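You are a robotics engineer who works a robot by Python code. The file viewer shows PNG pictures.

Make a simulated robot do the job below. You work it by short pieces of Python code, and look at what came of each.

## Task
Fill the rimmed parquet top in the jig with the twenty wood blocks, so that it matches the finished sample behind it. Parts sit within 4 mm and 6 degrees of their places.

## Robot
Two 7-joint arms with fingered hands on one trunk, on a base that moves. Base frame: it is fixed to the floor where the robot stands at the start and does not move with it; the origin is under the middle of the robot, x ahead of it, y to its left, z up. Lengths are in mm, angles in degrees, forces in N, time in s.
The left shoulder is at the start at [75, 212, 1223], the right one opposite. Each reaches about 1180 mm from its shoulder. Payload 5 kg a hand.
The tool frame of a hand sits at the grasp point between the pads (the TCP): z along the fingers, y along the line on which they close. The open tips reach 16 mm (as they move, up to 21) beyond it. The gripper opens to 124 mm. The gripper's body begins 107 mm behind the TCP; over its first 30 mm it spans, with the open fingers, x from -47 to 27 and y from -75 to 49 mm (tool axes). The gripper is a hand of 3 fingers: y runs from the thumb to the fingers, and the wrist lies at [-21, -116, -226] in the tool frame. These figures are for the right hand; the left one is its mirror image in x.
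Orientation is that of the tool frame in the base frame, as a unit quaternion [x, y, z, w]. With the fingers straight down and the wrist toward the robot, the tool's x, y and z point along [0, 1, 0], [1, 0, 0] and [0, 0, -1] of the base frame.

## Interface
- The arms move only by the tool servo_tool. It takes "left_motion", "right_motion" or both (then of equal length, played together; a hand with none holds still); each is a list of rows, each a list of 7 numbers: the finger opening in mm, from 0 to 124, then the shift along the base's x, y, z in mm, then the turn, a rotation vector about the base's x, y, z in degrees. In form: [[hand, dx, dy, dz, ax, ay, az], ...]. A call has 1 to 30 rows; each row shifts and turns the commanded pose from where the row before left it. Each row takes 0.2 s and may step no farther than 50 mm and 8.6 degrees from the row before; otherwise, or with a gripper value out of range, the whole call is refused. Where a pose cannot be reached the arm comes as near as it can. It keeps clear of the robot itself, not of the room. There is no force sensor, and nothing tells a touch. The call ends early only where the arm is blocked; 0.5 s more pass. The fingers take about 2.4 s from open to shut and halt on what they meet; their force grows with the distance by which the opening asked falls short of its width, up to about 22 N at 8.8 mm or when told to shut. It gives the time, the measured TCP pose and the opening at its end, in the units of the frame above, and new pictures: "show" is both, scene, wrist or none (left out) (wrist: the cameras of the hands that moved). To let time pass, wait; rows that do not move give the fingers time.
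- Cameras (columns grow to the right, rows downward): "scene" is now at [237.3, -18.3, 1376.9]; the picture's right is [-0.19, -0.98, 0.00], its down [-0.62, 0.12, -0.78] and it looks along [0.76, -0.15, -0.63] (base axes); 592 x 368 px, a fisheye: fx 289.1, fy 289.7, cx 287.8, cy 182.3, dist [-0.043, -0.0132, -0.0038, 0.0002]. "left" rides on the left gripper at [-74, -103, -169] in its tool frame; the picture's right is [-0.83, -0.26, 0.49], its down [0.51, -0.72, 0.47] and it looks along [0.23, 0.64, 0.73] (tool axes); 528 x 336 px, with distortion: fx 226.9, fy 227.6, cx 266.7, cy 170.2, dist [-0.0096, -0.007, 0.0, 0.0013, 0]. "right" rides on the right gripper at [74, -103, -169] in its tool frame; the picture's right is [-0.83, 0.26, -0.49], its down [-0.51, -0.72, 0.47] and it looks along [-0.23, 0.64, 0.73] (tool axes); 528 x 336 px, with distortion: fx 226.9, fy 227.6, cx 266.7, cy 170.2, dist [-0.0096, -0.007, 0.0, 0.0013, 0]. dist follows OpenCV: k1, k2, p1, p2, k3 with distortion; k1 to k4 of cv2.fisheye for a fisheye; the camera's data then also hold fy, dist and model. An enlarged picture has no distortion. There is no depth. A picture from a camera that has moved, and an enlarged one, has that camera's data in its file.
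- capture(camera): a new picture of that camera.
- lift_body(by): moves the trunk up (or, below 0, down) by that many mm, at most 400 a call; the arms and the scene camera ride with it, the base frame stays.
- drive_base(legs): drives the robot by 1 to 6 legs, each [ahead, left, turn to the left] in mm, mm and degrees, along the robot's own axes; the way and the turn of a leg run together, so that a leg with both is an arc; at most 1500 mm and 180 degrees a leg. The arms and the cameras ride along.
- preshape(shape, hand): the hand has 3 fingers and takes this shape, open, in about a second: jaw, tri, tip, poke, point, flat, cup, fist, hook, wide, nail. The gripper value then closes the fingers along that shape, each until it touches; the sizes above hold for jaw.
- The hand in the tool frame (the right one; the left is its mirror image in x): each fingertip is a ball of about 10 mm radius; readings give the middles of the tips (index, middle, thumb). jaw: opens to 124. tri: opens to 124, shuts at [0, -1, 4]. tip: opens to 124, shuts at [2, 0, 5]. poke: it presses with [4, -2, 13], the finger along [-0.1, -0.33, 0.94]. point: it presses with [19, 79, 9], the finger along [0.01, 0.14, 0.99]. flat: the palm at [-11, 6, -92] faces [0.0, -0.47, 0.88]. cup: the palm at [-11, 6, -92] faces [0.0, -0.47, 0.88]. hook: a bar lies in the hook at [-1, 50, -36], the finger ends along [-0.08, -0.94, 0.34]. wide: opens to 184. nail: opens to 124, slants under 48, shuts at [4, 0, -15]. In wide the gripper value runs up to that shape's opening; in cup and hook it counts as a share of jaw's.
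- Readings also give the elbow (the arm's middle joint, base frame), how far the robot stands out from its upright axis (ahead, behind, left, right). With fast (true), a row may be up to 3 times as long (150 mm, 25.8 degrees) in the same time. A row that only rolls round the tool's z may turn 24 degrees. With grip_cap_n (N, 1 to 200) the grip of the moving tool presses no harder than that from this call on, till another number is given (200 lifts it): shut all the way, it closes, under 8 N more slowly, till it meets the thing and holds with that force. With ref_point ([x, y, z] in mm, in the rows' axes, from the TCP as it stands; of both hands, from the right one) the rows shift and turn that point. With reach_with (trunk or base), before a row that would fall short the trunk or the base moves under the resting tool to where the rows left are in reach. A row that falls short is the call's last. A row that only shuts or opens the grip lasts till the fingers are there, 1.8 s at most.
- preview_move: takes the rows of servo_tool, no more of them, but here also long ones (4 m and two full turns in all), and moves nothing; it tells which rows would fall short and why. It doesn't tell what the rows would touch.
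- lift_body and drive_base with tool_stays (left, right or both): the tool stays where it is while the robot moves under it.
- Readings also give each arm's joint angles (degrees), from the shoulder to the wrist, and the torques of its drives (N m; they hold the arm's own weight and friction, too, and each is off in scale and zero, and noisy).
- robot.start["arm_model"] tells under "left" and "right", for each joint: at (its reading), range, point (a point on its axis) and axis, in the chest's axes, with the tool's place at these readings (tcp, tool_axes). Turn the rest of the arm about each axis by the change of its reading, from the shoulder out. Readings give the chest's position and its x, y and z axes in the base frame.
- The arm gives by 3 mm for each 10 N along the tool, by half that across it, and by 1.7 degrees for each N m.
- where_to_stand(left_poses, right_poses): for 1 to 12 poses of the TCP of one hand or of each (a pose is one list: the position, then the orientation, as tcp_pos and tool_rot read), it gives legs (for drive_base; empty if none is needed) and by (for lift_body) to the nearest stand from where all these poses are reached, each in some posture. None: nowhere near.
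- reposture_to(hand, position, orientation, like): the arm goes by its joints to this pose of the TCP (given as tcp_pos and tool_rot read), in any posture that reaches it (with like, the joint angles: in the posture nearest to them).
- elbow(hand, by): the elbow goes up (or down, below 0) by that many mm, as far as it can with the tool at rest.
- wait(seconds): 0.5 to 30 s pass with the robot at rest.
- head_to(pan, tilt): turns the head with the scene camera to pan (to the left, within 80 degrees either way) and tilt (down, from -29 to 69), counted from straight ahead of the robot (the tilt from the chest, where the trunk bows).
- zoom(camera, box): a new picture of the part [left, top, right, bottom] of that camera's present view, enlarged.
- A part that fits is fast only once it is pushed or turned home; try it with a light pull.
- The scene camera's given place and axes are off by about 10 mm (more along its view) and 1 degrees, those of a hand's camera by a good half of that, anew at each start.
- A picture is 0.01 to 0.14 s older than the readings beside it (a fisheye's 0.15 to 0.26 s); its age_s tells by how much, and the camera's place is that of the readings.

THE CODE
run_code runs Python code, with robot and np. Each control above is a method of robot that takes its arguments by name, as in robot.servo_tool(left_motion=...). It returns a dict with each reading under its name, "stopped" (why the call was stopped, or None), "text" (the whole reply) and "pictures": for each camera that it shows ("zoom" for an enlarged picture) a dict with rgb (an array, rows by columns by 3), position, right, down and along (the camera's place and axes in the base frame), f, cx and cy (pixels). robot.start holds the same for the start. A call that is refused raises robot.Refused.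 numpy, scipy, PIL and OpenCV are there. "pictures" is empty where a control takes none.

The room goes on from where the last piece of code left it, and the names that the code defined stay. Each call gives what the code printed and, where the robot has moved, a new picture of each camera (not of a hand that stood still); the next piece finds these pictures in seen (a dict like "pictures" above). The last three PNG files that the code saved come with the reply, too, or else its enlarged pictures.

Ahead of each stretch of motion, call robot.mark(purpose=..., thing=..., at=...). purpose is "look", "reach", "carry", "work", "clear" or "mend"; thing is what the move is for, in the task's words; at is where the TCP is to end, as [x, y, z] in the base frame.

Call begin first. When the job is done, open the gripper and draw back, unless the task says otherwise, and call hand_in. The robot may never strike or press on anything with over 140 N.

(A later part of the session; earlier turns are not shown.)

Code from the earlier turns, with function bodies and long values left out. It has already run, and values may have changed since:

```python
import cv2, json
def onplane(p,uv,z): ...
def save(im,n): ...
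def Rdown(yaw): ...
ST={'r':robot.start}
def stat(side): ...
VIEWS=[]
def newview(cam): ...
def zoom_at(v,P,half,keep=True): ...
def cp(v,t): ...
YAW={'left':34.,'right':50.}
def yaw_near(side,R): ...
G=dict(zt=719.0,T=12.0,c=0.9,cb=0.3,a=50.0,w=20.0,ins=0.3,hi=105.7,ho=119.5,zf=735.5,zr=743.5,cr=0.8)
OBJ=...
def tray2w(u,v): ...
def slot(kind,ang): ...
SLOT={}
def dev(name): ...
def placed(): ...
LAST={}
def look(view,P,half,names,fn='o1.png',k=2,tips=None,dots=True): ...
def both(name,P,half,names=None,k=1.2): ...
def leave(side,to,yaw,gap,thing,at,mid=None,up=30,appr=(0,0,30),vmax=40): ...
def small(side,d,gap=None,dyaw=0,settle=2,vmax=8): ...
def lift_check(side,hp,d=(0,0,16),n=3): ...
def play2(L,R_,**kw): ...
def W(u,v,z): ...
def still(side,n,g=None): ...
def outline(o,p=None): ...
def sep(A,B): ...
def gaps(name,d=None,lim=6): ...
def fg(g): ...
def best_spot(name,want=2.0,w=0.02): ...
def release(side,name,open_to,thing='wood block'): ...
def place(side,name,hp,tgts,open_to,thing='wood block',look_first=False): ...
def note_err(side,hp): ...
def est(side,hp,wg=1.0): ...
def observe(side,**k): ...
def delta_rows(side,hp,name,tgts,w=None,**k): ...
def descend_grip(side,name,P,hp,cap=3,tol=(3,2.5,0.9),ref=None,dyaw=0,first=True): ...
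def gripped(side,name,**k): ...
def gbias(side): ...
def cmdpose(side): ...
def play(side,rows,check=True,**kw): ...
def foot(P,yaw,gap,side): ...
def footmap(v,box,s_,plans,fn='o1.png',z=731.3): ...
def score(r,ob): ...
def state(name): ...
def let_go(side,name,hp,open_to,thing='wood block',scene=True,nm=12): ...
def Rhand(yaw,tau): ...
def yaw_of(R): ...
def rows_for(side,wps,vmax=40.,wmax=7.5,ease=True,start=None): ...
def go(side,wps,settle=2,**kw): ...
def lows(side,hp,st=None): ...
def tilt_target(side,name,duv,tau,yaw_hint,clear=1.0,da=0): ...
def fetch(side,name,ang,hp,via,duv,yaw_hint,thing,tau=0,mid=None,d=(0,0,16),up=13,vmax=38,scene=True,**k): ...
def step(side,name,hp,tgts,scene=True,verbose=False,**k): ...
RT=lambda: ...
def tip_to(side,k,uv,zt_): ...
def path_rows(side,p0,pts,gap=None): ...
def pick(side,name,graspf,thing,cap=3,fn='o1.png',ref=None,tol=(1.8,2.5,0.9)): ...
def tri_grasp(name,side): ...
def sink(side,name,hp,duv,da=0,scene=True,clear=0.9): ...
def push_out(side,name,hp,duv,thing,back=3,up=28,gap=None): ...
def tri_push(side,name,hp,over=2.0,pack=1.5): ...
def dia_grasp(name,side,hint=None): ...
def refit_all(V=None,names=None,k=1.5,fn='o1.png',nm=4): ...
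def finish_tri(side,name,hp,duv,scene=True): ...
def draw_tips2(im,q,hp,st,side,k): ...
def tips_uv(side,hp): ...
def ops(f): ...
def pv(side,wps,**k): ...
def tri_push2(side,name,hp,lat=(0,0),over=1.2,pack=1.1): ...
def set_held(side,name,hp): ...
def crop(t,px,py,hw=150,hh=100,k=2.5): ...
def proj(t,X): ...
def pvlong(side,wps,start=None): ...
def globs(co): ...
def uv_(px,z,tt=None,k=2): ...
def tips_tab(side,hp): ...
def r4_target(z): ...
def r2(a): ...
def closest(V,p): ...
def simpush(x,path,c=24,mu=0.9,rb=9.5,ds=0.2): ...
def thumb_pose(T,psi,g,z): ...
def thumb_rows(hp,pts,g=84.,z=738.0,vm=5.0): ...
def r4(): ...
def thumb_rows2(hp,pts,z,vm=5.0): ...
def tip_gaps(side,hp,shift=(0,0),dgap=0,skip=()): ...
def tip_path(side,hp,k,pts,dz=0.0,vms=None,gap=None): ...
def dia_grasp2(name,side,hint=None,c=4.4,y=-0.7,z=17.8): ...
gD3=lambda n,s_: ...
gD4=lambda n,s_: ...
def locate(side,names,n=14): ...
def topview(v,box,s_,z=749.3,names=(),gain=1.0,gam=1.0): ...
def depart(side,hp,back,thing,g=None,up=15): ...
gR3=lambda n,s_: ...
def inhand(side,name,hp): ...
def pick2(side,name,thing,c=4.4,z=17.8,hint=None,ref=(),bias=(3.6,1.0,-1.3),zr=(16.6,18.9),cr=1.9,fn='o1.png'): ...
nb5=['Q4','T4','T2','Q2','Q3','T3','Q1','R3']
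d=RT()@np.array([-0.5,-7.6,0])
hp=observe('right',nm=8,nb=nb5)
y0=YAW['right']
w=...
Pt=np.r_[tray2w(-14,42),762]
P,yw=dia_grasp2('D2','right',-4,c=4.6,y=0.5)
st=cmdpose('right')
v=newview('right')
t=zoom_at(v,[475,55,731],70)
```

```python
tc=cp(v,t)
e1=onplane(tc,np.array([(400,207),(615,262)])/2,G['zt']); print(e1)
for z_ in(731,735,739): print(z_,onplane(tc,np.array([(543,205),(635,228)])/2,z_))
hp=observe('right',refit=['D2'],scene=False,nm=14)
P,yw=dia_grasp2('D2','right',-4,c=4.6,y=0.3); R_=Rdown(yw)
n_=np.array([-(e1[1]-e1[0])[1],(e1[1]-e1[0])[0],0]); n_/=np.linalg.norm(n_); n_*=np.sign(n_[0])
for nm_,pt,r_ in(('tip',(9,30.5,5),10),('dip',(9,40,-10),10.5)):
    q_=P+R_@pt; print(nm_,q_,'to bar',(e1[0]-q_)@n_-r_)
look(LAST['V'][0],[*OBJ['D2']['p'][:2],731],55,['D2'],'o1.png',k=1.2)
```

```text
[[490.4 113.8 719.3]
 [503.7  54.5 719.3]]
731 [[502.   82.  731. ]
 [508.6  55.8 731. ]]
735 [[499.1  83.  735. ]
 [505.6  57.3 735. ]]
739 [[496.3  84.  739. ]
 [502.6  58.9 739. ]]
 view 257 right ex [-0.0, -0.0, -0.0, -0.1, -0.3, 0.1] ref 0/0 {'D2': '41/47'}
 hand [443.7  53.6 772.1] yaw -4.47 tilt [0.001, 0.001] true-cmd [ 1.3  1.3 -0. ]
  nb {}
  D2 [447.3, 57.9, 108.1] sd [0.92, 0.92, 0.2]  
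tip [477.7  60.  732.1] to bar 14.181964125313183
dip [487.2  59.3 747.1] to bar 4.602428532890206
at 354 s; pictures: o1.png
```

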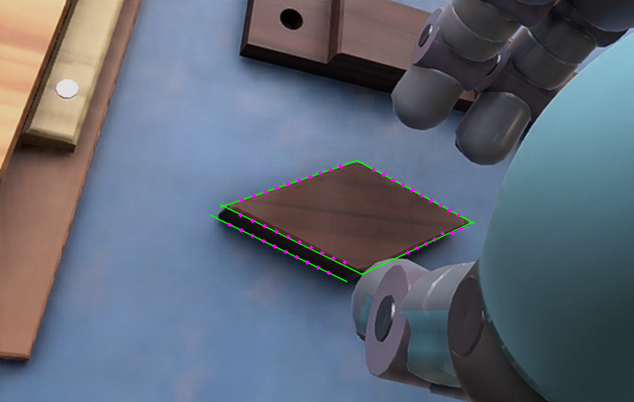

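```python
hp=pick2('right','D2','dark diamond block',c=4.6,hint=-4,bias=(3.2,1.4,-1.0))
```

```text
located 47 ex [-0.   0.  -0.  -0.2 -0.3  0.1] [443.7  53.6 772.1] yaw -4.5
   moved [  3.4   0.  -35. ] asked [  2.7  -0.2 -34.4] off cmd [ 2.1  1.9 -0.7]
 located 39 ex [-0.1 -0.   0.  -0.  -0.6  0.2] [447.3  53.2 737.3] yaw -4.5
 in hand [ 4.6 -0.4 17.9] z 17.8 da 0.1
right p [447.7  52.5 738.4] yaw -4.46 z [-0.001, 0.001, -1.0] gap 29.4 jaw tips [[8.9, 24.1, 5.1], [-14.7, 25.3, 4.9], [0.1, -27.1, 3.5]] q [93.4, 7.8, -113.8, 129.7, 25.6, -111.3, 128.1] elb [582.4, -322.9, 1009.4] t 356.4
   D2 score 28.4/38 [447.74, 59.08, 107.77] sd [0.1, 0.14, 0.2]
   D2 score 11.6/24 [451.89, 54.24, 107.8] sd [0.19, 0.23, 0.33]
 view 260 [] 0 ex [0.0, 0.0, 0.0] hand [447.7  52.5 738.4] in hand [ 6.5 -0.4 19.1] angle 112.2
at 356 s; pictures: scene, right, o1.png
```

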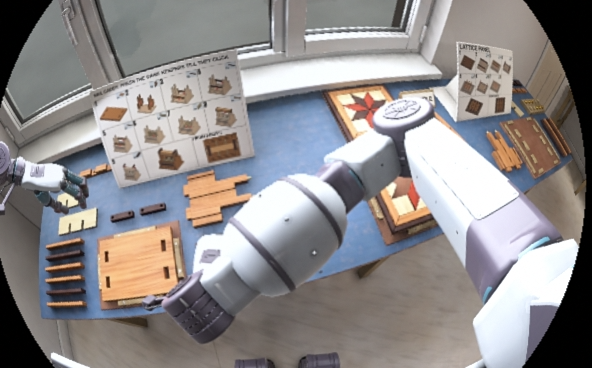

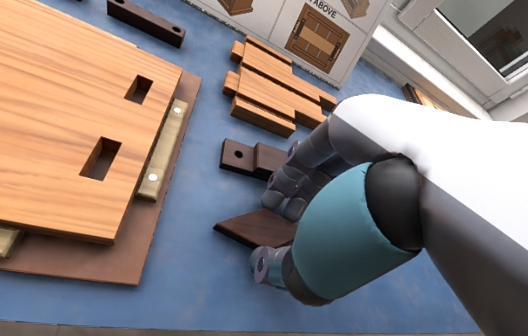

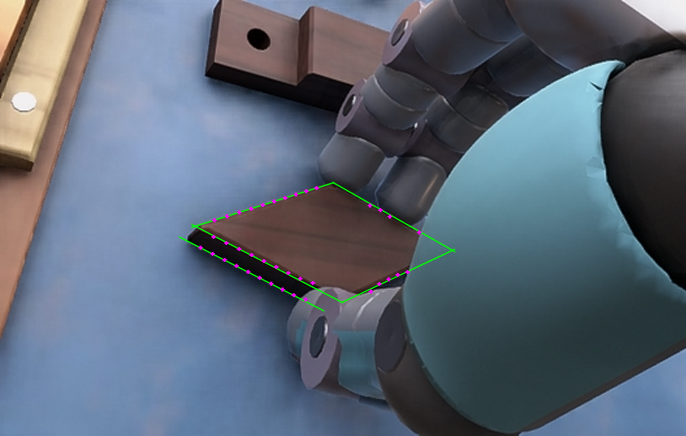

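```python
SLOT['D2']=112.5; tD2=(0.6,-1.9)
robot.mark(purpose='carry',thing='dark diamond block',at=[*map(float,tray2w(*slot('d',112.5)[:2])),762.0])
hp=lift_check('right',hp); play('right',still('right',1,0.))
hp=observe('right',scene=False,nm=12); print(ST['r']['right_finger_gap'],fg(gaps('D2',np.array([*tD2,0]))))
look(LAST['V'][0],[*OBJ['D2']['p'][:2],745],55,['D2'],'o1.png',k=1.2)
```

```text
moved [ 0.2  1.2 14.7] asked [ 0.  0. 16.] off cmd [ 2.7  1.6 -0.6]
 gap 29.4 -> 31.0
 view 261 right ex [0.0, -0.0, 0.0, 0.5, 0.3, -0.5] ref 0/0 {'D2': '31/36'}
 hand [448.8  54.1 752.5] yaw -4.43 tilt [0.0, 0.001] true-cmd [ 3.6  1.9 -1.2]
  nb {}
  D2 [447.1, 59.4, 107.4, 734.1, 0.3, 0.1] sd [0.92, 0.93, 0.41, 0.54, 0.92, 0.98] dev [-75.76, 497.84, -16.2] over floor -3.1
  in hand [ 5.2 -2.1 18.4] {'rim': -475.3}
31.0 {'T2': 2.4, 'R3': 2.2, 'D3': 3.4, 'Q4': 2.5}
at 358 s; pictures: scene, right, o1.png
```

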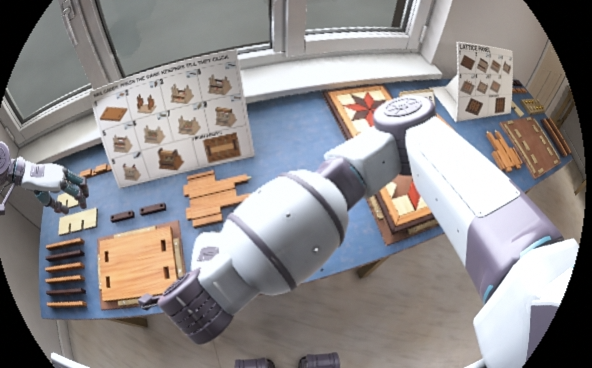

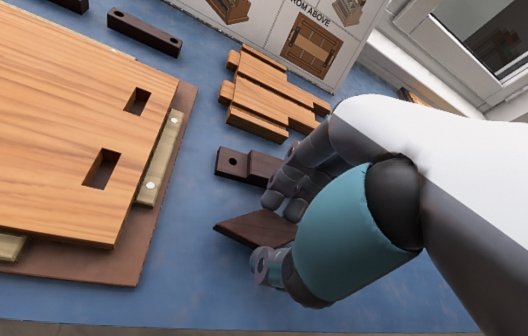

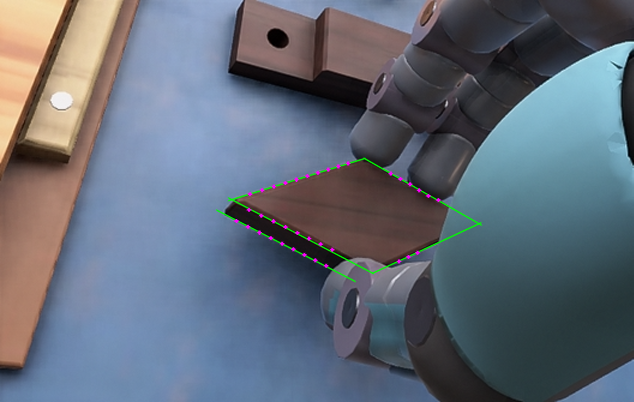

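```python
def carry2(side,name,via,mid,duv,yaw_hint,tau,up=14,vmax=40,**k):
    P,yw,h=tilt_target(side,name,duv,tau,yaw_hint); st=cmdpose(side); y0=yaw_near(side,st[1])
    wps=[(st[0]+np.array(x[:3]),y0+x[3],0) for x in via]+[(np.array(p,float),y,0) for p,y in mid]; back=wps[-1][0]-P; back[2]=0; back*=8/np.linalg.norm(back)
    go(side,wps+[(P+back+[0,0,up+22],yw,0,tau),(P+[0,0,up],yw,0,tau)],vmax=vmax,start=st); stat(side)
    hp=observe(side,**k); print(' lows',lows(side,hp)); return hp
nb6=['Q4','T2','Q3','T3','R3','T4','Q1']
hp=carry2('right','D2',[(0,0,25,0),(35,-40,48,0)],[((570,-170,803),4)],tD2,11,12,nb=nb6)
print(state('D2'),fg(gaps('D2')))
both('D2',[*tray2w(-15,35),752],55)
```

```text
moved [ 177.1 -472.7   21.7] asked [ 176.7 -472.6   22. ] off cmd [ 3.3  1.3 -1. ]
right p [ 625.3 -419.1  774.7] yaw 11.83 z [-0.202, -0.041, -0.978] gap 31.1 jaw tips [[9.0, 24.7, 4.7], [-15.7, 25.1, 4.6], [0.2, -26.8, 3.1]] q [119.2, 76.8, -121.0, 125.3, 49.7, -48.2, 53.1] elb [295.1, -750.3, 1208.9] t 361.6
Q1 not seen
 view 262 right ex [0.2, -0.3, 0.1, -0.0, -0.3, -0.1] ref 115/173 {'D2': '27/34', 'Q4': '34/41', 'T2': '25/25', 'Q3': '30/35', 'R3': '7/9', 'T4': '9/9'}
 view 263 scene ex [0.1, 0.1, 0.1, -0.0, -0.2, 1.9] ref 127/154 {'D2': '32/43', 'Q4': '38/44', 'T2': '27/29', 'Q3': '41/48', 'T3': '6/7', 'R3': '12/13', 'T4': '24/25'}
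 hand [ 626.3 -418.9  774.8] yaw 11.89 tilt [-0.197, -0.038] true-cmd [ 4.4  1.6 -1. ]
  nb {'Q4': [-1.4, 0.7, -0.0], 'T2': [-0.8, 0.8, -0.2], 'Q3': [1.4, -0.4, -0.1], 'T3': [1.5, 0.5, 0.3], 'R3': [-2.3, -1.9, 0.4], 'T4': [-1.1, -1.5, 0.4], 'Q1': [1.7, -1.5, -0.2]}
  D2 [620.5, -415.6, 123.5, 756.4, 11.7, -4.3] sd [0.22, 0.24, 0.18, 0.37, 0.74, 0.5] dev [2.31, -1.82, -0.17] over floor 19.2
  in hand [ 4.3 -1.3 19.1] {'T2': 0.5, 'R3': 3.9, 'D3': 4.2, 'Q4': 4.6}
 lows [26.9 15.1]
[ 2.3 -1.8 -0.2 19.2] {'T2': 0.5, 'R3': 3.9, 'D3': 4.2, 'Q4': 4.6}
at 362 s; pictures: scene, right, o1.png
```

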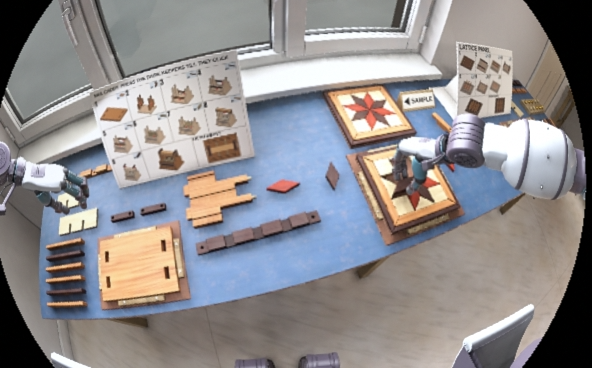

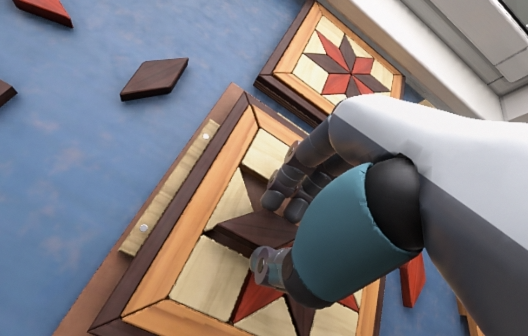

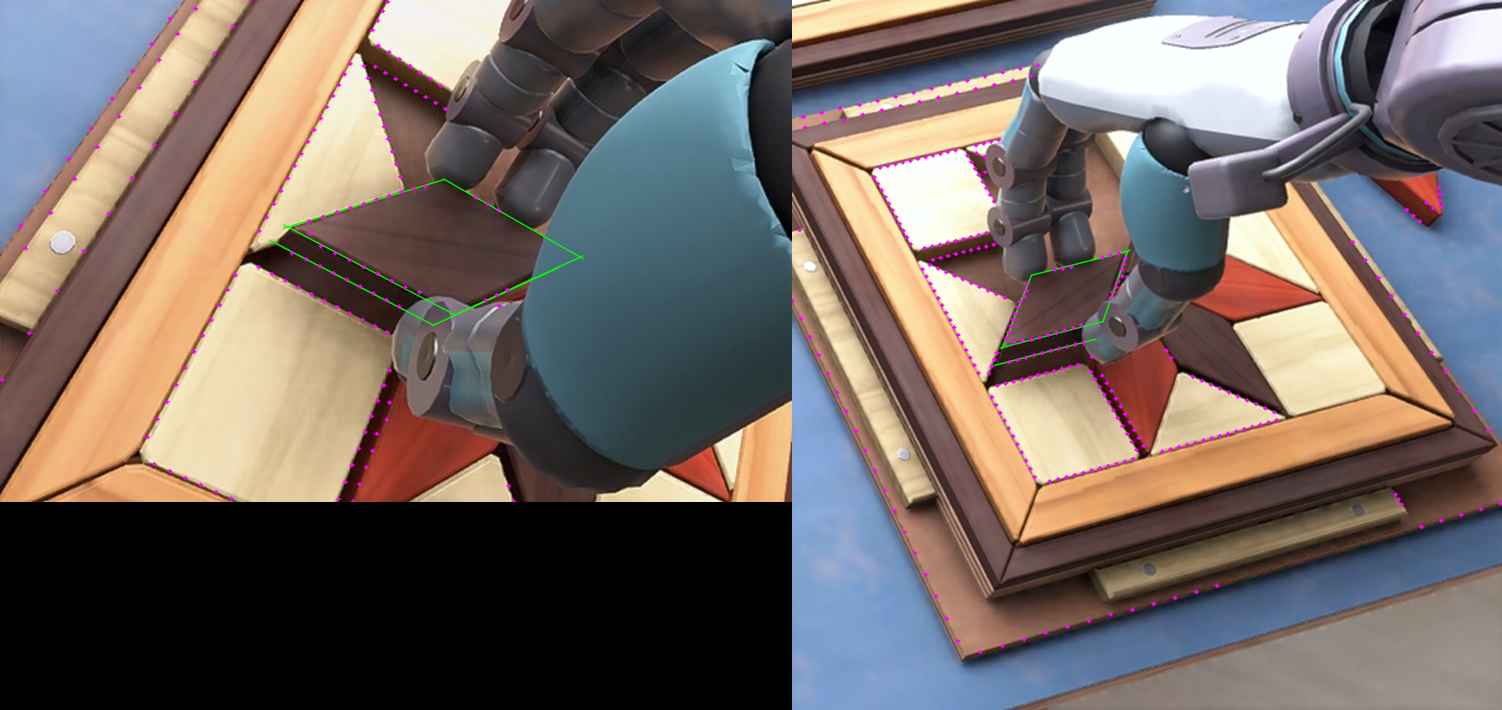

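```python
print(placed())
refit_all(fn=None,nm=6,names=['Q4','T2','Q3','R3','T4','Q2','D3','R4','T1','S2','S4'])
S_=LAST['S']
hp=observe('right',nb=nb6,nm=10)
print(state('D2'),fg(gaps('D2')))
save(topview(S_,(-95,95,-95,95),5,names=['D3','D4','R4','T1','T4','Q2','R3'],gam=0.75),'o1.png')
```

```text
['S1', 'S2', 'S3', 'S4', 'T1', 'T2', 'T3', 'T4', 'R3', 'D3', 'D4', 'Q1', 'Q2', 'Q3', 'Q4', 'R4']
tray moved [-0.06, -0.04] 0.10 deg score 129/152
{'Q4': [-1.0, 1.2, -0.1], 'T2': [-0.3, 1.5, 0.2], 'Q3': [1.6, 0.2, -0.2], 'R3': [-2.1, -1.7, 0.3], 'T4': [-0.9, -1.1, 0.1], 'Q2': [-1.1, -1.2, 0.1], 'D3': [1.1, -2.1, 0.0], 'R4': [-0.5, -2.5, -1.0], 'T1': [0.6, -1.5, -0.2], 'S2': [-0.7, 1.0, -0.0], 'S4': [-0.5, 1.2, -0.1]}
Q1 not seen
 view 265 right ex [0.1, -0.3, 0.1, 0.1, -0.2, -0.2] ref 113/173 {'D2': '30/35', 'Q4': '33/40', 'T2': '19/21', 'Q3': '30/35', 'R3': '7/9', 'T4': '9/9'}
 view 266 scene ex [0.1, 0.1, 0.1, -0.1, -0.3, 1.8] ref 129/157 {'D2': '37/44', 'Q4': '39/44', 'T2': '32/35', 'Q3': '41/47', 'T3': '6/7', 'R3': '13/15', 'T4': '25/25'}
 hand [ 626.4 -418.8  774.8] yaw 11.91 tilt [-0.197, -0.039] true-cmd [ 4.5  1.6 -1. ]
  nb {'Q4': [-1.3, 0.8, -0.1], 'T2': [-0.7, 0.8, 0.0], 'Q3': [1.4, -0.5, -0.2], 'T3': [1.4, 0.3, 0.2], 'R3': [-2.1, -1.7, 0.6], 'T4': [-1.2, -1.4, 0.2], 'Q1': [1.5, -1.7, -0.3]}
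  D2 [620.6, -415.2, 124.0, 756.2, 11.2, -5.1] sd [0.21, 0.23, 0.17, 0.37, 0.74, 0.48] dev [2.39, -1.48, 0.27] over floor 19.1
  in hand [ 4.6 -1.2 19.2] {'T2': 0.4, 'R3': 4.1, 'D3': 5.1, 'Q4': 4.5}
[ 2.4 -1.5  0.3 19.1] {'T2': 0.4, 'R3': 4.1, 'D3': 5.1, 'Q4': 4.5}
at 362 s; pictures: o1.png
```

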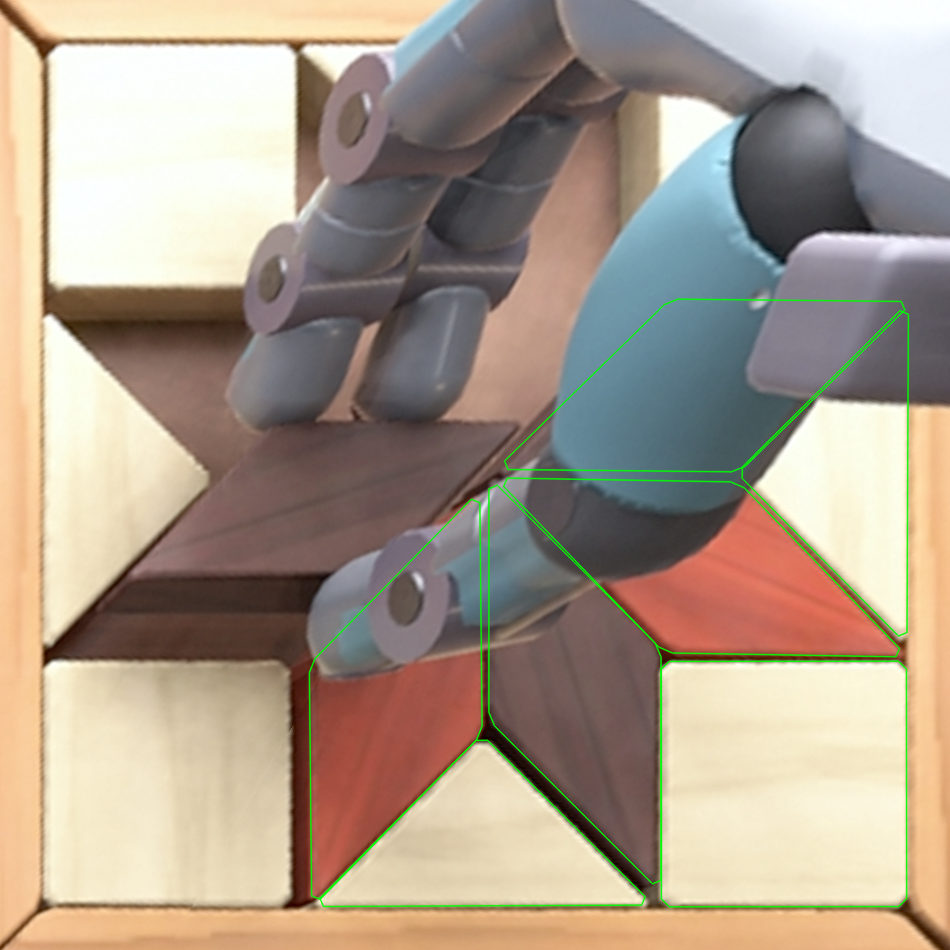

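```python
hp=step('right','D2',hp,[(1.7,-2.4,0,16.0),(1.7,-2.4,0,12.5)],nb=nb6)
print(fg(gaps('D2')),tip_gaps('right',hp,skip=['D2']))
both('D2',[*tray2w(-15,35),750],45,k=0.9)
```

```text
moved [-0.1 -0.3 -6.7] asked [-0.5 -1.1 -6.6] off cmd [ 3.7  2.1 -1.2]
Q1 not seen
  in hand [ 4.9 -1.2 19.1] {'T2': 1.5, 'R3': 3.3, 'D3': 3.9, 'Q4': 3.7}
 -> [1.58, -2.3, 0.18, 12.65] tilt [11.4, -4.2] TCPz 768.3 lows [20.3  8.7] true-cmd [ 4.4  1.4 -0.9]
{'T2': 1.5, 'R3': 3.3, 'D3': 3.9, 'Q4': 3.7} [{'T2': np.float64(3.9)}, {}, {'R3': np.float64(-7.9), 'Q4': np.float64(-9.4)}]
at 363 s; pictures: scene, right, o1.png
```

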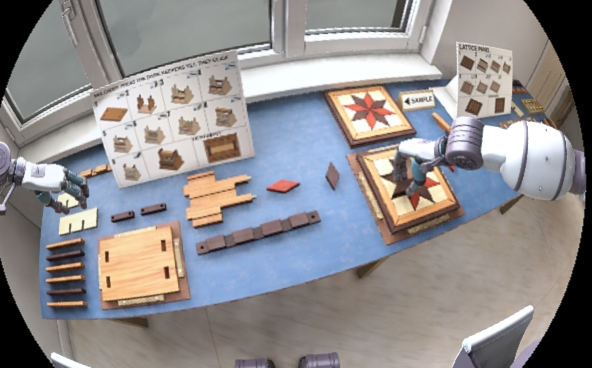

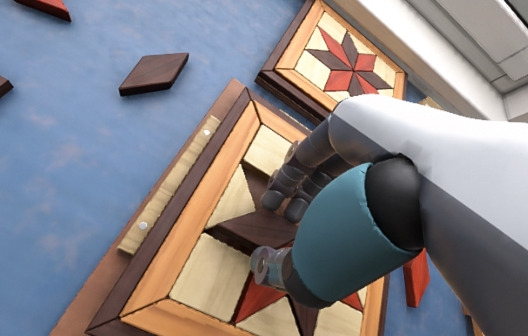

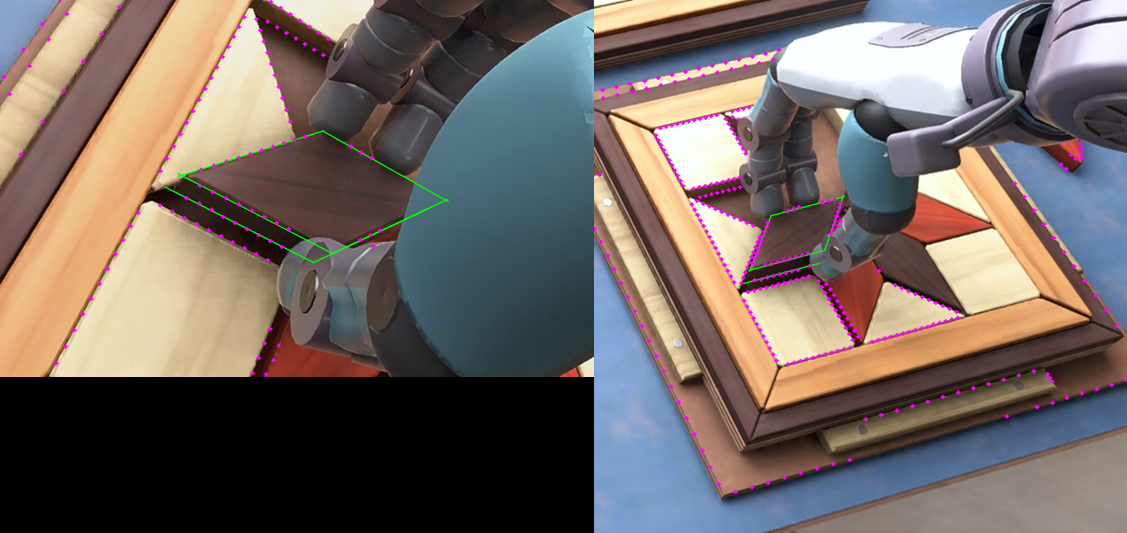

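```python
hp=step('right','D2',hp,[(0.7,-2.4,0,9.0),(0.7,-2.4,0,5.9)],nb=nb6)
g=gaps('D2'); print(fg(g),tip_gaps('right',hp,skip=['D2'])); assert min(g.values())>0.2
hp=let_go('right','D2',hp,41,'dark diamond block')
print(fg(gaps('D2')),tips_uv('right',hp).round(1),lows('right',hp),tip_gaps('right',hp))
save(np.hstack([topview(u_,(-55,40,-20,95),6,names=['R3','D2','T2','Q4'],gam=0.6) for u_ in LAST['V']]),'o1.png')
```

```text
moved [-2.7 -1.8 -8. ] asked [-0.9 -0.3 -6.7] off cmd [ 1.9  0.6 -2.4]
Q1 not seen
  in hand [ 5.2 -0.6 18.1] {'T2': 3.7, 'R3': 0.8, 'D3': 2.0, 'Q4': 1.8, 'R4': 4.9}
 -> [-0.49, -3.33, -0.44, 5.44] tilt [11.8, -3.8] TCPz 760.2 lows [12.3  0.7] true-cmd [ 2.7 -0.2 -2.2]
{'T2': 3.7, 'R3': 0.8, 'D3': 2.0, 'Q4': 1.8, 'R4': 4.9} [{'T2': np.float64(2.7)}, {}, {'R3': np.float64(-9.5), 'Q4': np.float64(-8.2)}]
D4 not seen
 landed [-0.12, -2.56, 0.2] shift in tool [0.8, 0.4] turn 0.6 (in-hand y was -0.6) {'T2': 3.0, 'R3': 1.8, 'D3': 2.9, 'Q4': 2.0, 'R4': 5.8} n 71
{'T2': 3.0, 'R3': 1.8, 'D3': 2.9, 'Q4': 2.0, 'R4': 5.8} [[ 14.5  43.2  12.3]
 [ 14.6  18.6  12.2]
 [-45.3  33.8  25.7]] [13.4 -0.1] [{}, {}, {'R3': np.float64(-9.6), 'D2': np.float64(-0.5), 'Q4': np.float64(-8.0)}]
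at 365 s; pictures: scene, right, o1.png
```

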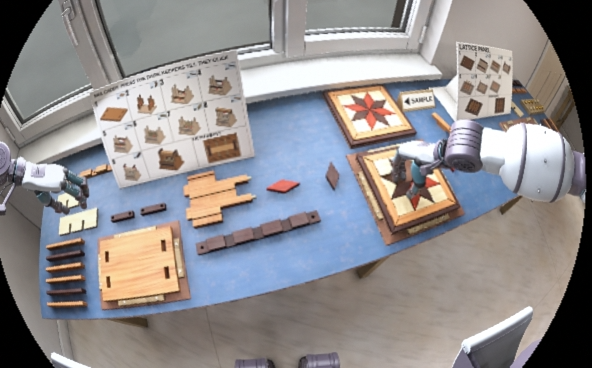

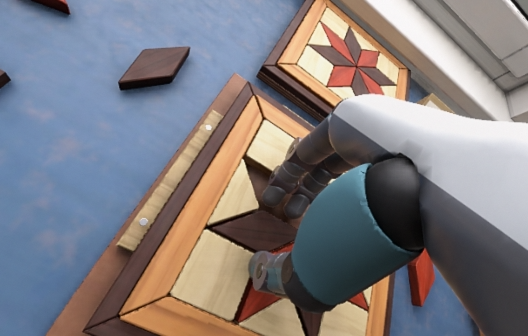

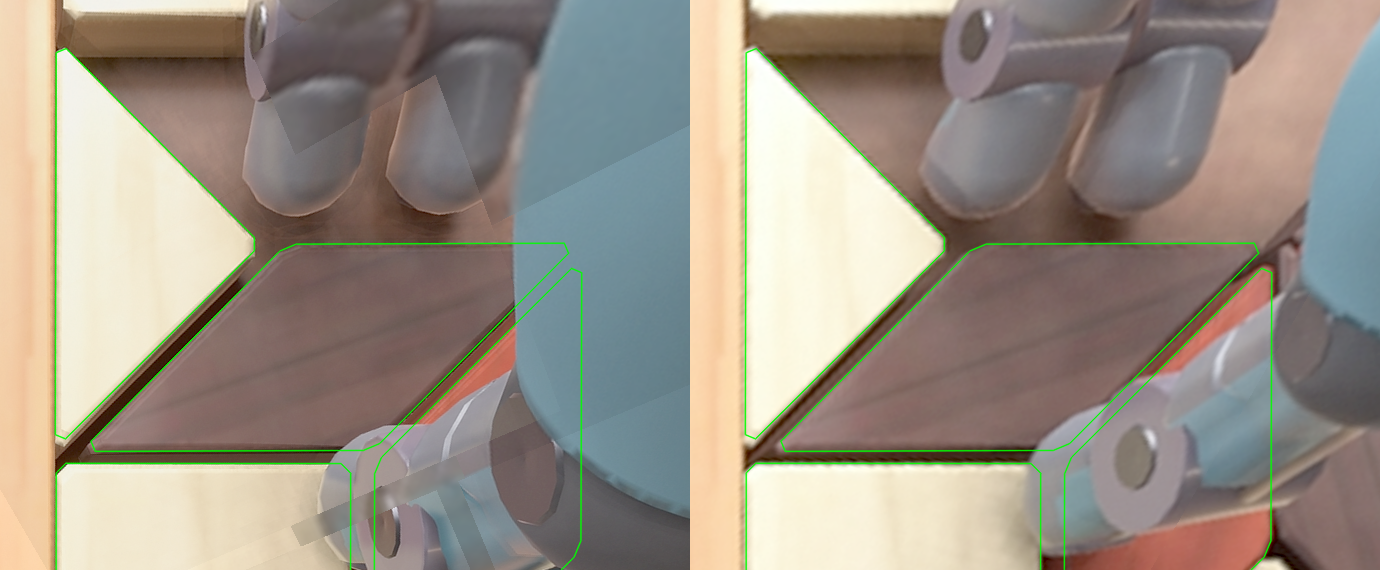

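```python
rows=tip_path('right',hp,0,[(10.6,38.0),(7.0,40.6)],dz=0.9,vms=[7,2.6])
robot.mark(purpose='work',thing='dark diamond block: push it home',at=(hp[0]+np.array(rows)[:,1:4].sum(0)).tolist())
play('right',rows+still('right',2))
OBJ['D2']['p'][:2]=tray2w(*(slot('d',112.5)[:2]+[-1.5,-1.5]))
hp=observe('right',nm=14,refit=['D2'],nb=nb6)
print(fg(gaps('D2')),tips_uv('right',hp).round(1),lows('right',hp),tip_gaps('right',hp))
save(np.hstack([topview(u_,(-55,40,-20,95),6,names=['R3','D2','T2','Q4'],gam=0.6) for u_ in LAST['V']]),'o1.png')
```

```text
moved [-8.1 -3.2  3.2] asked [-6.9 -4.   0.9] off cmd [0.6 1.4 0.1]
Q1 not seen
 view 273 right ex [0.1, -0.2, 0.1, 0.3, -1.0, -0.9] ref 115/168 {'D2': '17/30', 'Q4': '33/39', 'T2': '29/35', 'Q3': '32/38', 'R3': '9/10', 'T4': '13/13'}
 view 274 scene ex [0.0, 0.1, 0.1, -0.1, 0.0, 1.4] ref 122/157 {'D2': '22/34', 'Q4': '40/44', 'T2': '32/35', 'Q3': '45/52', 'T3': '13/15', 'R3': '18/20', 'T4': '24/25'}
 hand [ 615.3 -425.1  762.6] yaw 11.76 tilt [-0.202, -0.037] true-cmd [ 1.6  0.7 -0.7]
  nb {'Q4': [-1.5, 0.9, -0.0], 'T2': [-0.6, 1.1, -0.1], 'Q3': [1.4, -0.2, -0.1], 'T3': [1.3, 0.7, 0.2], 'R3': [-2.0, -2.1, -0.0], 'T4': [-1.4, -1.5, 0.2], 'Q1': [1.4, -1.4, -0.3]}
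  D2 [616.9, -417.6, 122.9] sd [0.17, 0.15, 0.15] dev [-1.77, -2.89, -0.8] 
{'T2': 4.1, 'R3': 0.1, 'D3': 2.2, 'Q4': 0.6, 'R4': 5.9} [[  6.1  41.8  14.2]
 [  6.   17.9  15. ]
 [-53.7  32.3  28.1]] [15.8  1.9] [{'T2': np.float64(2.4), 'D2': np.float64(-1.7)}, {'D2': np.float64(-1.5)}, {'R3': np.float64(-10.4), 'Q4': np.float64(-6.4)}]
at 366 s; pictures: scene, right, o1.png
```

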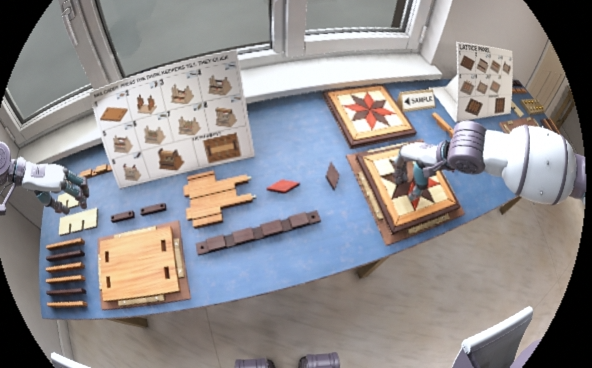

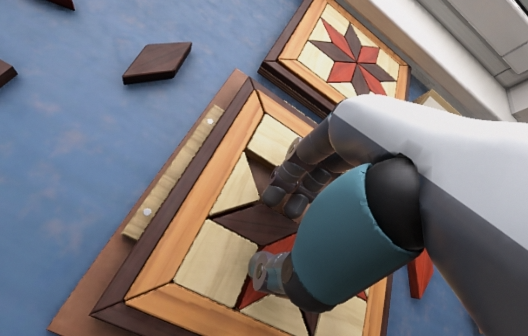

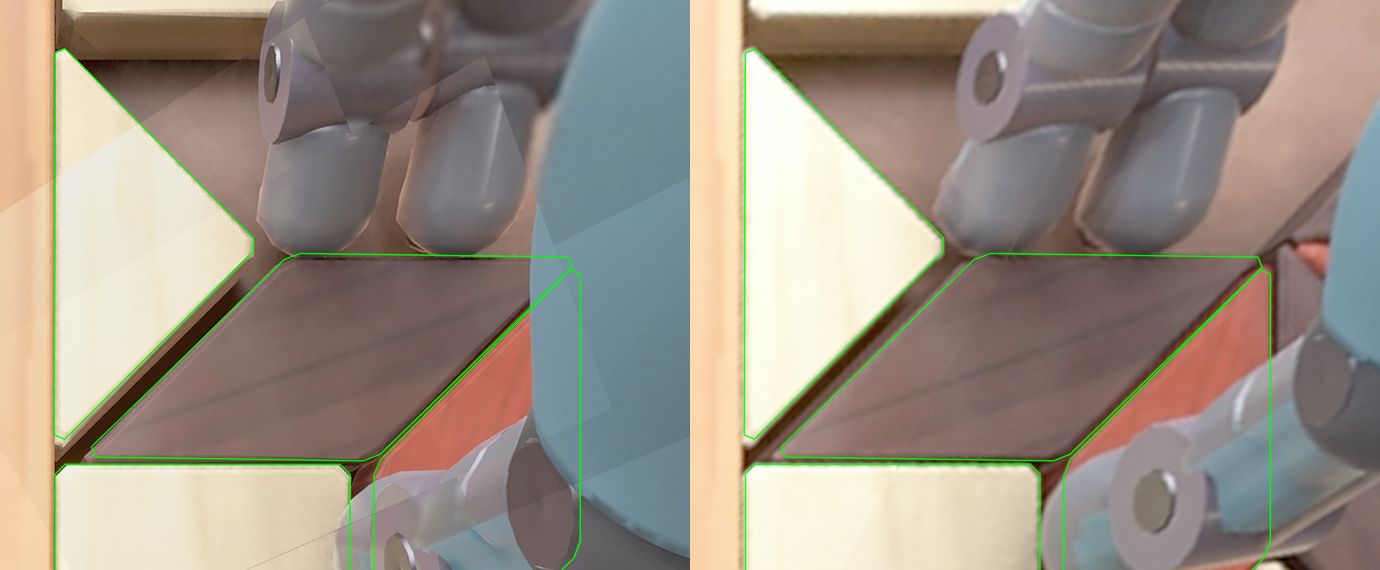

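```python
d=RT()@np.array([-0.3,3.6,0]); d[2]=-0.5
small('right',d,vmax=2)
OBJ['D2']['p'][:2]=tray2w(*(slot('d',112.5)[:2]+[-1.7,-1.5]))
hp=observe('right',nm=14,refit=['D2'],nb=nb6)
print(fg(gaps('D2')),tips_uv('right',hp).round(1),lows('right',hp),tip_gaps('right',hp))
save(np.hstack([topview(u_,(-55,40,-20,95),6,names=['R3','D2','T2','Q4'],gam=0.6) for u_ in LAST['V']]),'o1.png')
```

```text
moved [ 0.6  4.6 -1.2] asked [-1.   3.5 -0.5] off cmd [ 2.2  2.5 -0.6]
Q1 not seen
 view 275 right ex [0.1, -0.2, 0.0, -0.3, 0.1, -0.5] ref 118/173 {'D2': '20/28', 'Q4': '31/37', 'T2': '28/34', 'Q3': '29/34', 'R3': '6/7', 'T4': '14/15'}
 view 276 scene ex [0.1, 0.1, 0.1, -0.4, -0.3, 2.0] ref 128/162 {'D2': '21/34', 'Q4': '34/39', 'T2': '28/34', 'Q3': '28/32', 'T3': '10/10', 'R3': '17/18', 'T4': '32/34'}
 hand [ 615.1 -419.3  761.8] yaw 11.67 tilt [-0.202, -0.036] true-cmd [ 2.4  3.  -1. ]
  nb {'Q4': [-1.5, 0.8, -0.1], 'T2': [-0.5, 0.8, -0.2], 'Q3': [1.4, -0.6, -0.1], 'T3': [1.3, 0.7, 0.1], 'R3': [-2.0, -2.1, 0.1], 'T4': [-1.5, -1.6, 0.2], 'Q1': [1.3, -1.5, -0.4]}
  D2 [616.6, -417.3, 123.3] sd [0.15, 0.14, 0.16] dev [-2.13, -2.55, -0.42] 
{'T2': 4.2, 'R3': 0.2, 'D3': 2.6, 'Q4': 0.3} [[  6.9  47.4  13.4]
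 [  6.8  23.6  14.1]
 [-52.8  38.1  27.3]] [15.  1.] [{'T2': np.float64(-1.8), 'D2': np.float64(-0.3)}, {'D2': np.float64(-0.5)}, {'R3': np.float64(-5.5), 'D2': np.float64(5.0), 'Q4': np.float64(-9.3)}]
at 367 s; pictures: scene, right, o1.png
```

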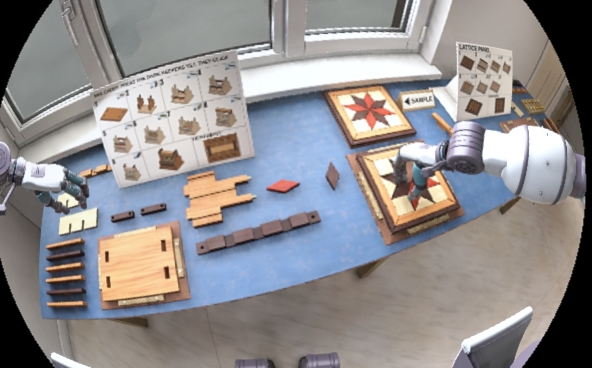

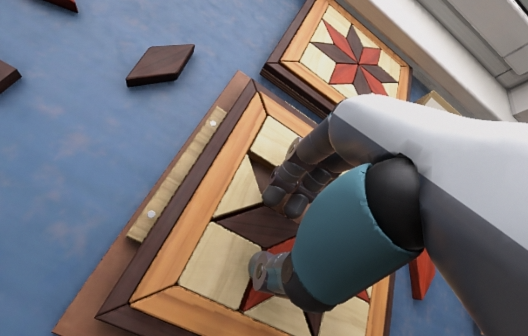

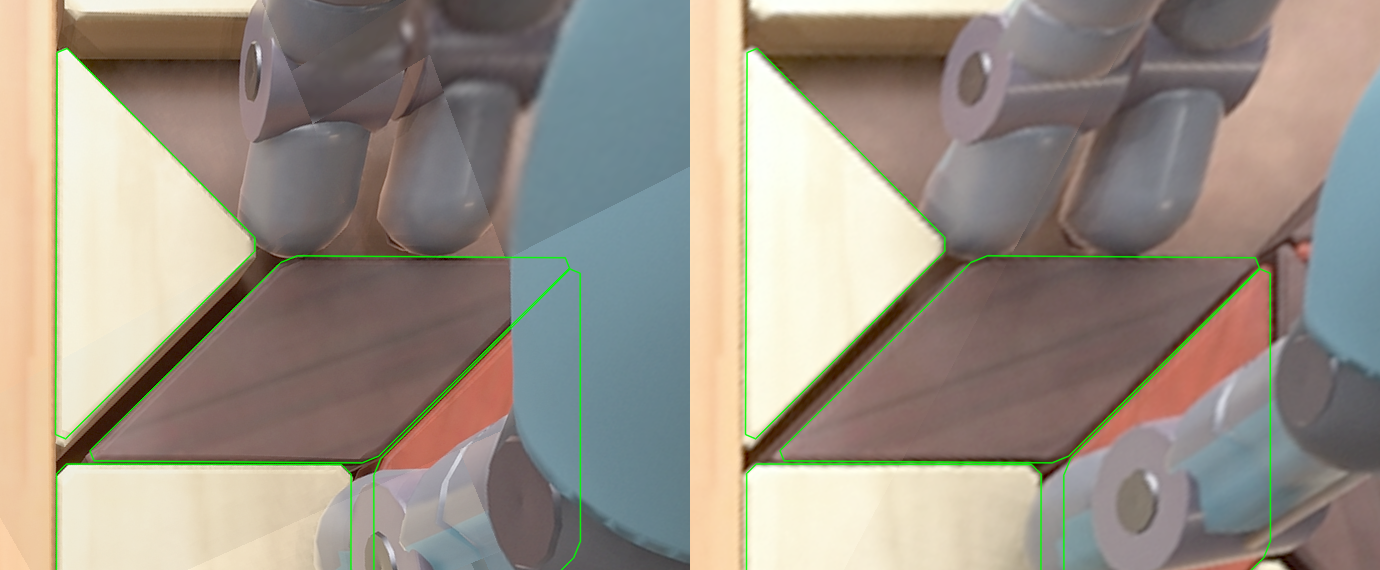

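```python
refit_all(fn=None,nm=8,names=['Q4','T2','Q3','R3','T4','Q2','D3','R4','D2','S2','S4'])
save(topview(LAST['S'],(-125,40,-60,125),6.5,names=['D3','D2','T4','Q2','R3','Q4','T2','S2','S4'],gam=0.7),'o1.png')
```

```text
tray moved [-0.58, 0.17] -0.07 deg score 145/166
{'Q4': [-1.1, 1.1, -0.1], 'T2': [-0.3, 1.3, 0.2], 'Q3': [1.6, 0.1, -0.2], 'R3': [-1.7, -2.0, 0.4], 'T4': [-0.7, -1.3, 0.4], 'Q2': [-0.8, -1.3, 0.1], 'D3': [1.2, -2.2, 0.5], 'R4': [-0.2, -2.5, -0.8], 'D2': [-1.3, -2.8, -0.9], 'S2': [-0.5, 1.0, 0.2], 'S4': [-0.5, 1.1, -0.1]}
at 367 s; pictures: o1.png
```

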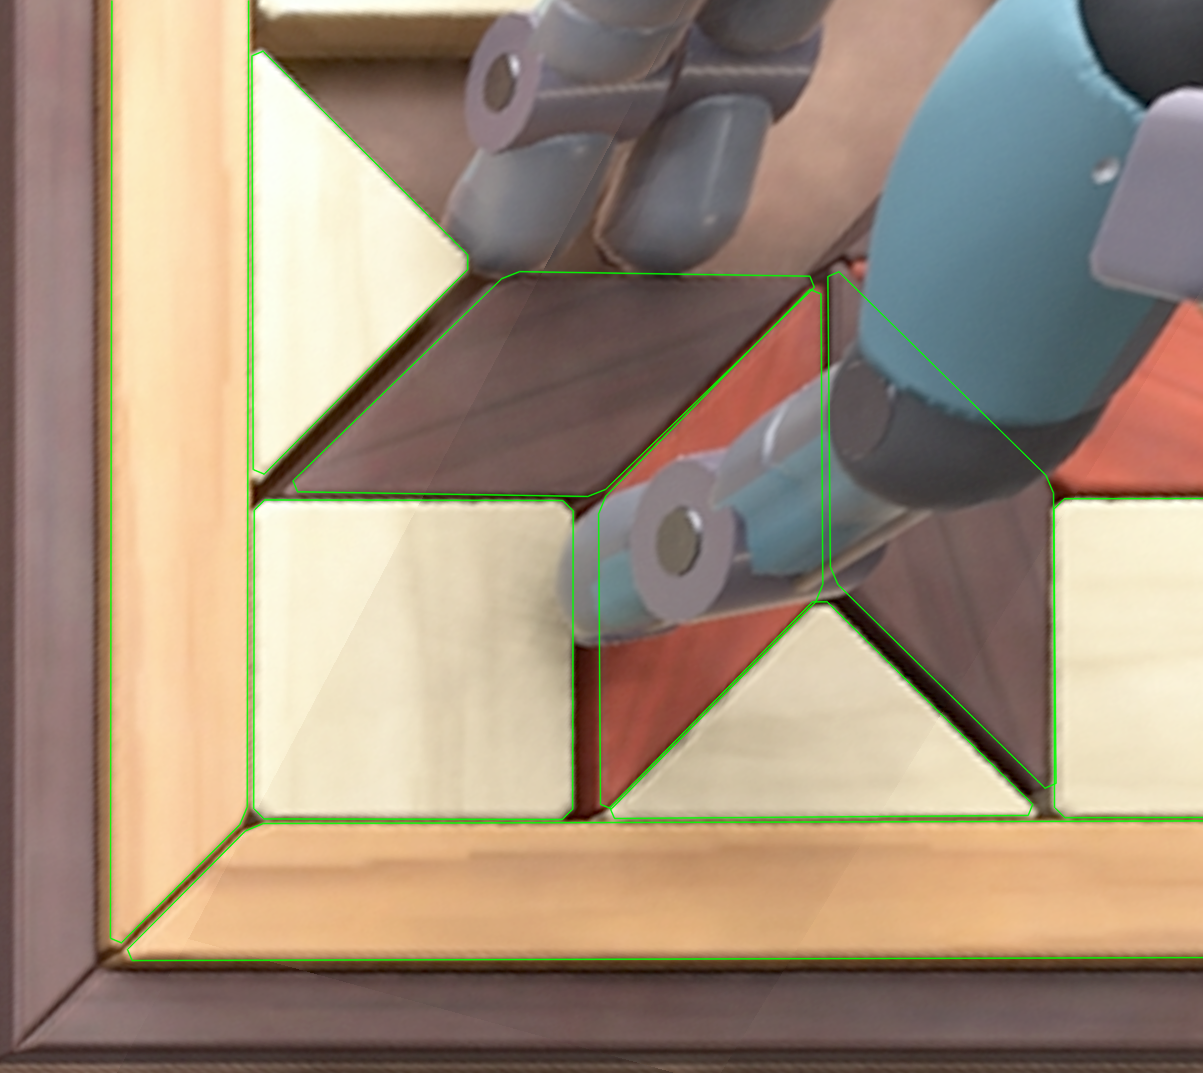

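```python
rows=tip_path('right',hp,0,[(6.2,38.5),(4.2,38.5),(3.6,43.5)],dz=0.0,vms=[5,3,1.8])
robot.mark(purpose='work',thing='dark diamond block: slide it outward to its place',at=(hp[0]+np.array(rows)[:,1:4].sum(0)).tolist())
play('right',rows+still('right',2))
OBJ['D2']['p'][:2]=tray2w(*(slot('d',112.5)[:2]+[-1.6,-1.2]))
hp=observe('right',nm=16,refit=['D2'],nb=nb6)
print(fg(gaps('D2')),tips_uv('right',hp).round(1),lows('right',hp),tip_gaps('right',hp),ST['r']['right_fingertips'])
save(np.hstack([topview(u_,(-55,40,-20,95),6,names=['R3','D2','T2','Q4'],gam=0.6) for u_ in LAST['V']]),'o1.png')
```

```text
moved [-2.7 -7.2  0.5] asked [-3.1 -4.4  0. ] off cmd [ 2.5 -0.3 -0.1]
Q1 not seen
 view 278 right ex [0.1, -0.2, 0.1, -0.9, -1.2, -0.1] ref 119/168 {'D2': '15/30', 'Q4': '25/29', 'T2': '28/35', 'Q3': '34/42', 'R3': '9/12', 'T4': '15/15'}
 view 279 scene ex [0.0, 0.1, 0.1, -0.1, 0.2, 1.6] ref 124/150 {'D2': '20/30', 'Q4': '32/35', 'T2': '32/35', 'Q3': '47/53', 'T3': '15/18', 'R3': '6/12', 'T4': '28/29'}
 hand [ 612.  -427.9  762.8] yaw 11.78 tilt [-0.199, -0.04] true-cmd [ 2.3 -1.2 -0. ]
  nb {'Q4': [-1.7, 1.2, -0.0], 'T2': [-0.6, 1.2, -0.1], 'Q3': [1.4, -0.0, -0.0], 'T3': [1.3, 0.7, 0.3], 'R3': [-2.2, -1.6, -1.6], 'T4': [-1.3, -2.3, 0.6], 'Q1': [1.9, -1.4, -0.3]}
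  D2 [615.3, -415.0, 121.6] sd [0.17, 0.16, 0.15] dev [-2.38, 0.02, -2.14] 
{'S4': 4.1, 'T2': 1.6, 'R3': 1.5, 'D3': 4.4, 'Q4': 0.1} [[  3.6  39.2  15.1]
 [  3.2  14.3  14.4]
 [-57.   30.2  28.2]] [15.9  1.9] [{'T2': np.float64(4.2), 'D2': np.float64(-3.4)}, {'D2': np.float64(-2.9)}, {'R3': np.float64(-7.4), 'Q4': np.float64(-4.1)}] [[8.2, 31.0, 4.3], [-16.7, 30.5, 5.1], [-0.1, -31.1, 3.8]]
at 369 s; pictures: scene, right, o1.png
```

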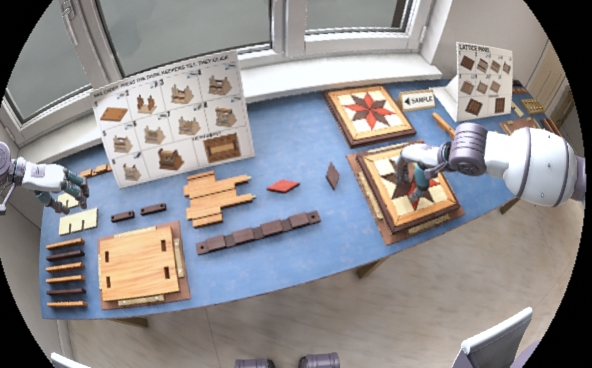

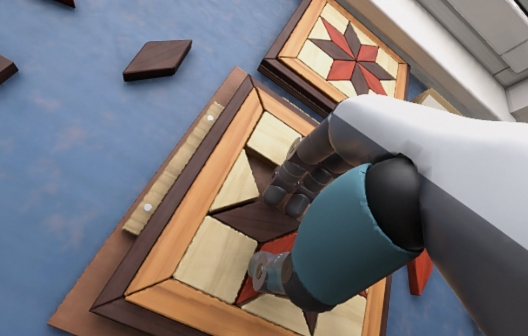

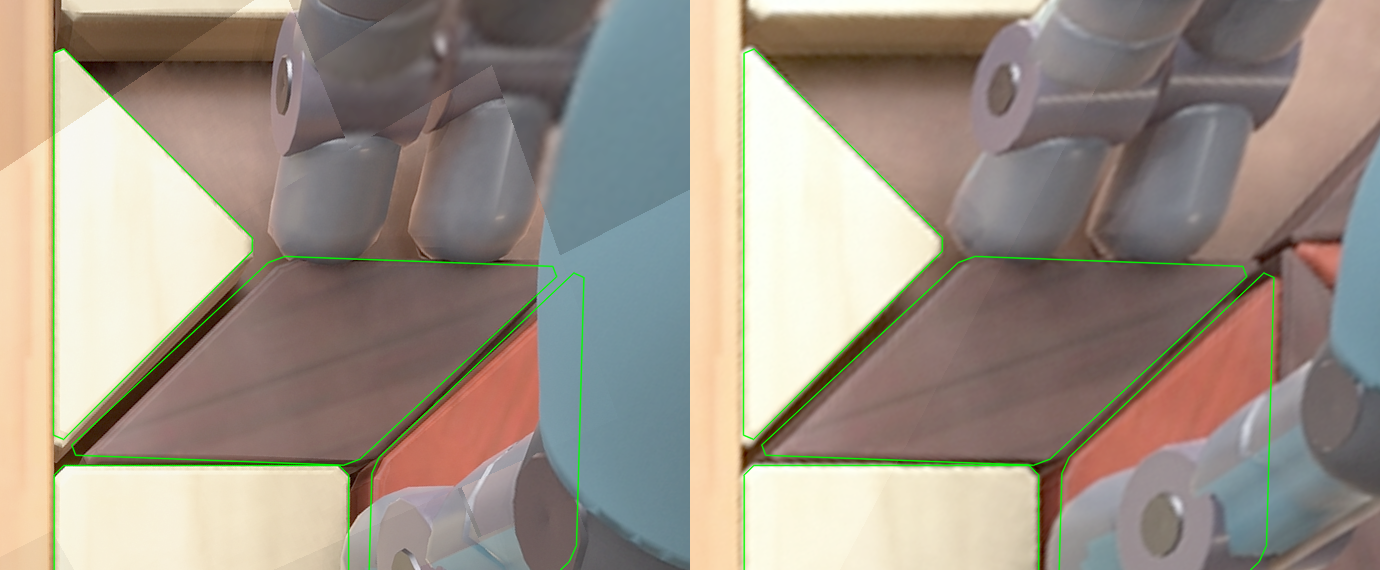

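```python
def setdev(n,d_):
    s_=slot(OBJ[n]['k'],SLOT[n]); OBJ[n]['p'][2]+=d_[2]-dev(n)[2]; OBJ[n]['p'][:2]=tray2w(*(s_[:2]+d_[:2]))
setdev('D2',(-1.7,-1.3,-0.5)); setdev('R3',(-2.2,-2.6,0))
refit_all(fn=None,nm=10,names=['Q4','T2','Q3','R3','T4','Q2','D3','R4','D2','S2','S4'])
save(topview(LAST['S'],(-115,30,-70,105),7,names=['D3','D2','T4','Q2','R3','Q4','T2'],gam=0.7),'o1.png')
```

```text
tray moved [-0.39, 0.24] 0.01 deg score 134/154
R4 not seen
{'Q4': [-1.1, 1.3, 0.1], 'T2': [-0.5, 1.4, 0.1], 'Q3': [1.5, 0.1, -0.1], 'R3': [-1.5, -3.0, 0.4], 'T4': [-0.6, -2.3, 0.3], 'Q2': [-0.5, -1.3, -0.1], 'D3': [1.0, -2.4, -1.0], 'R4': [0.1, -2.5, -0.8], 'D2': [-1.3, -1.1, -1.5], 'S2': [-0.5, 1.0, 0.1], 'S4': [-0.6, 1.1, -0.1]}
at 369 s; pictures: o1.png
```

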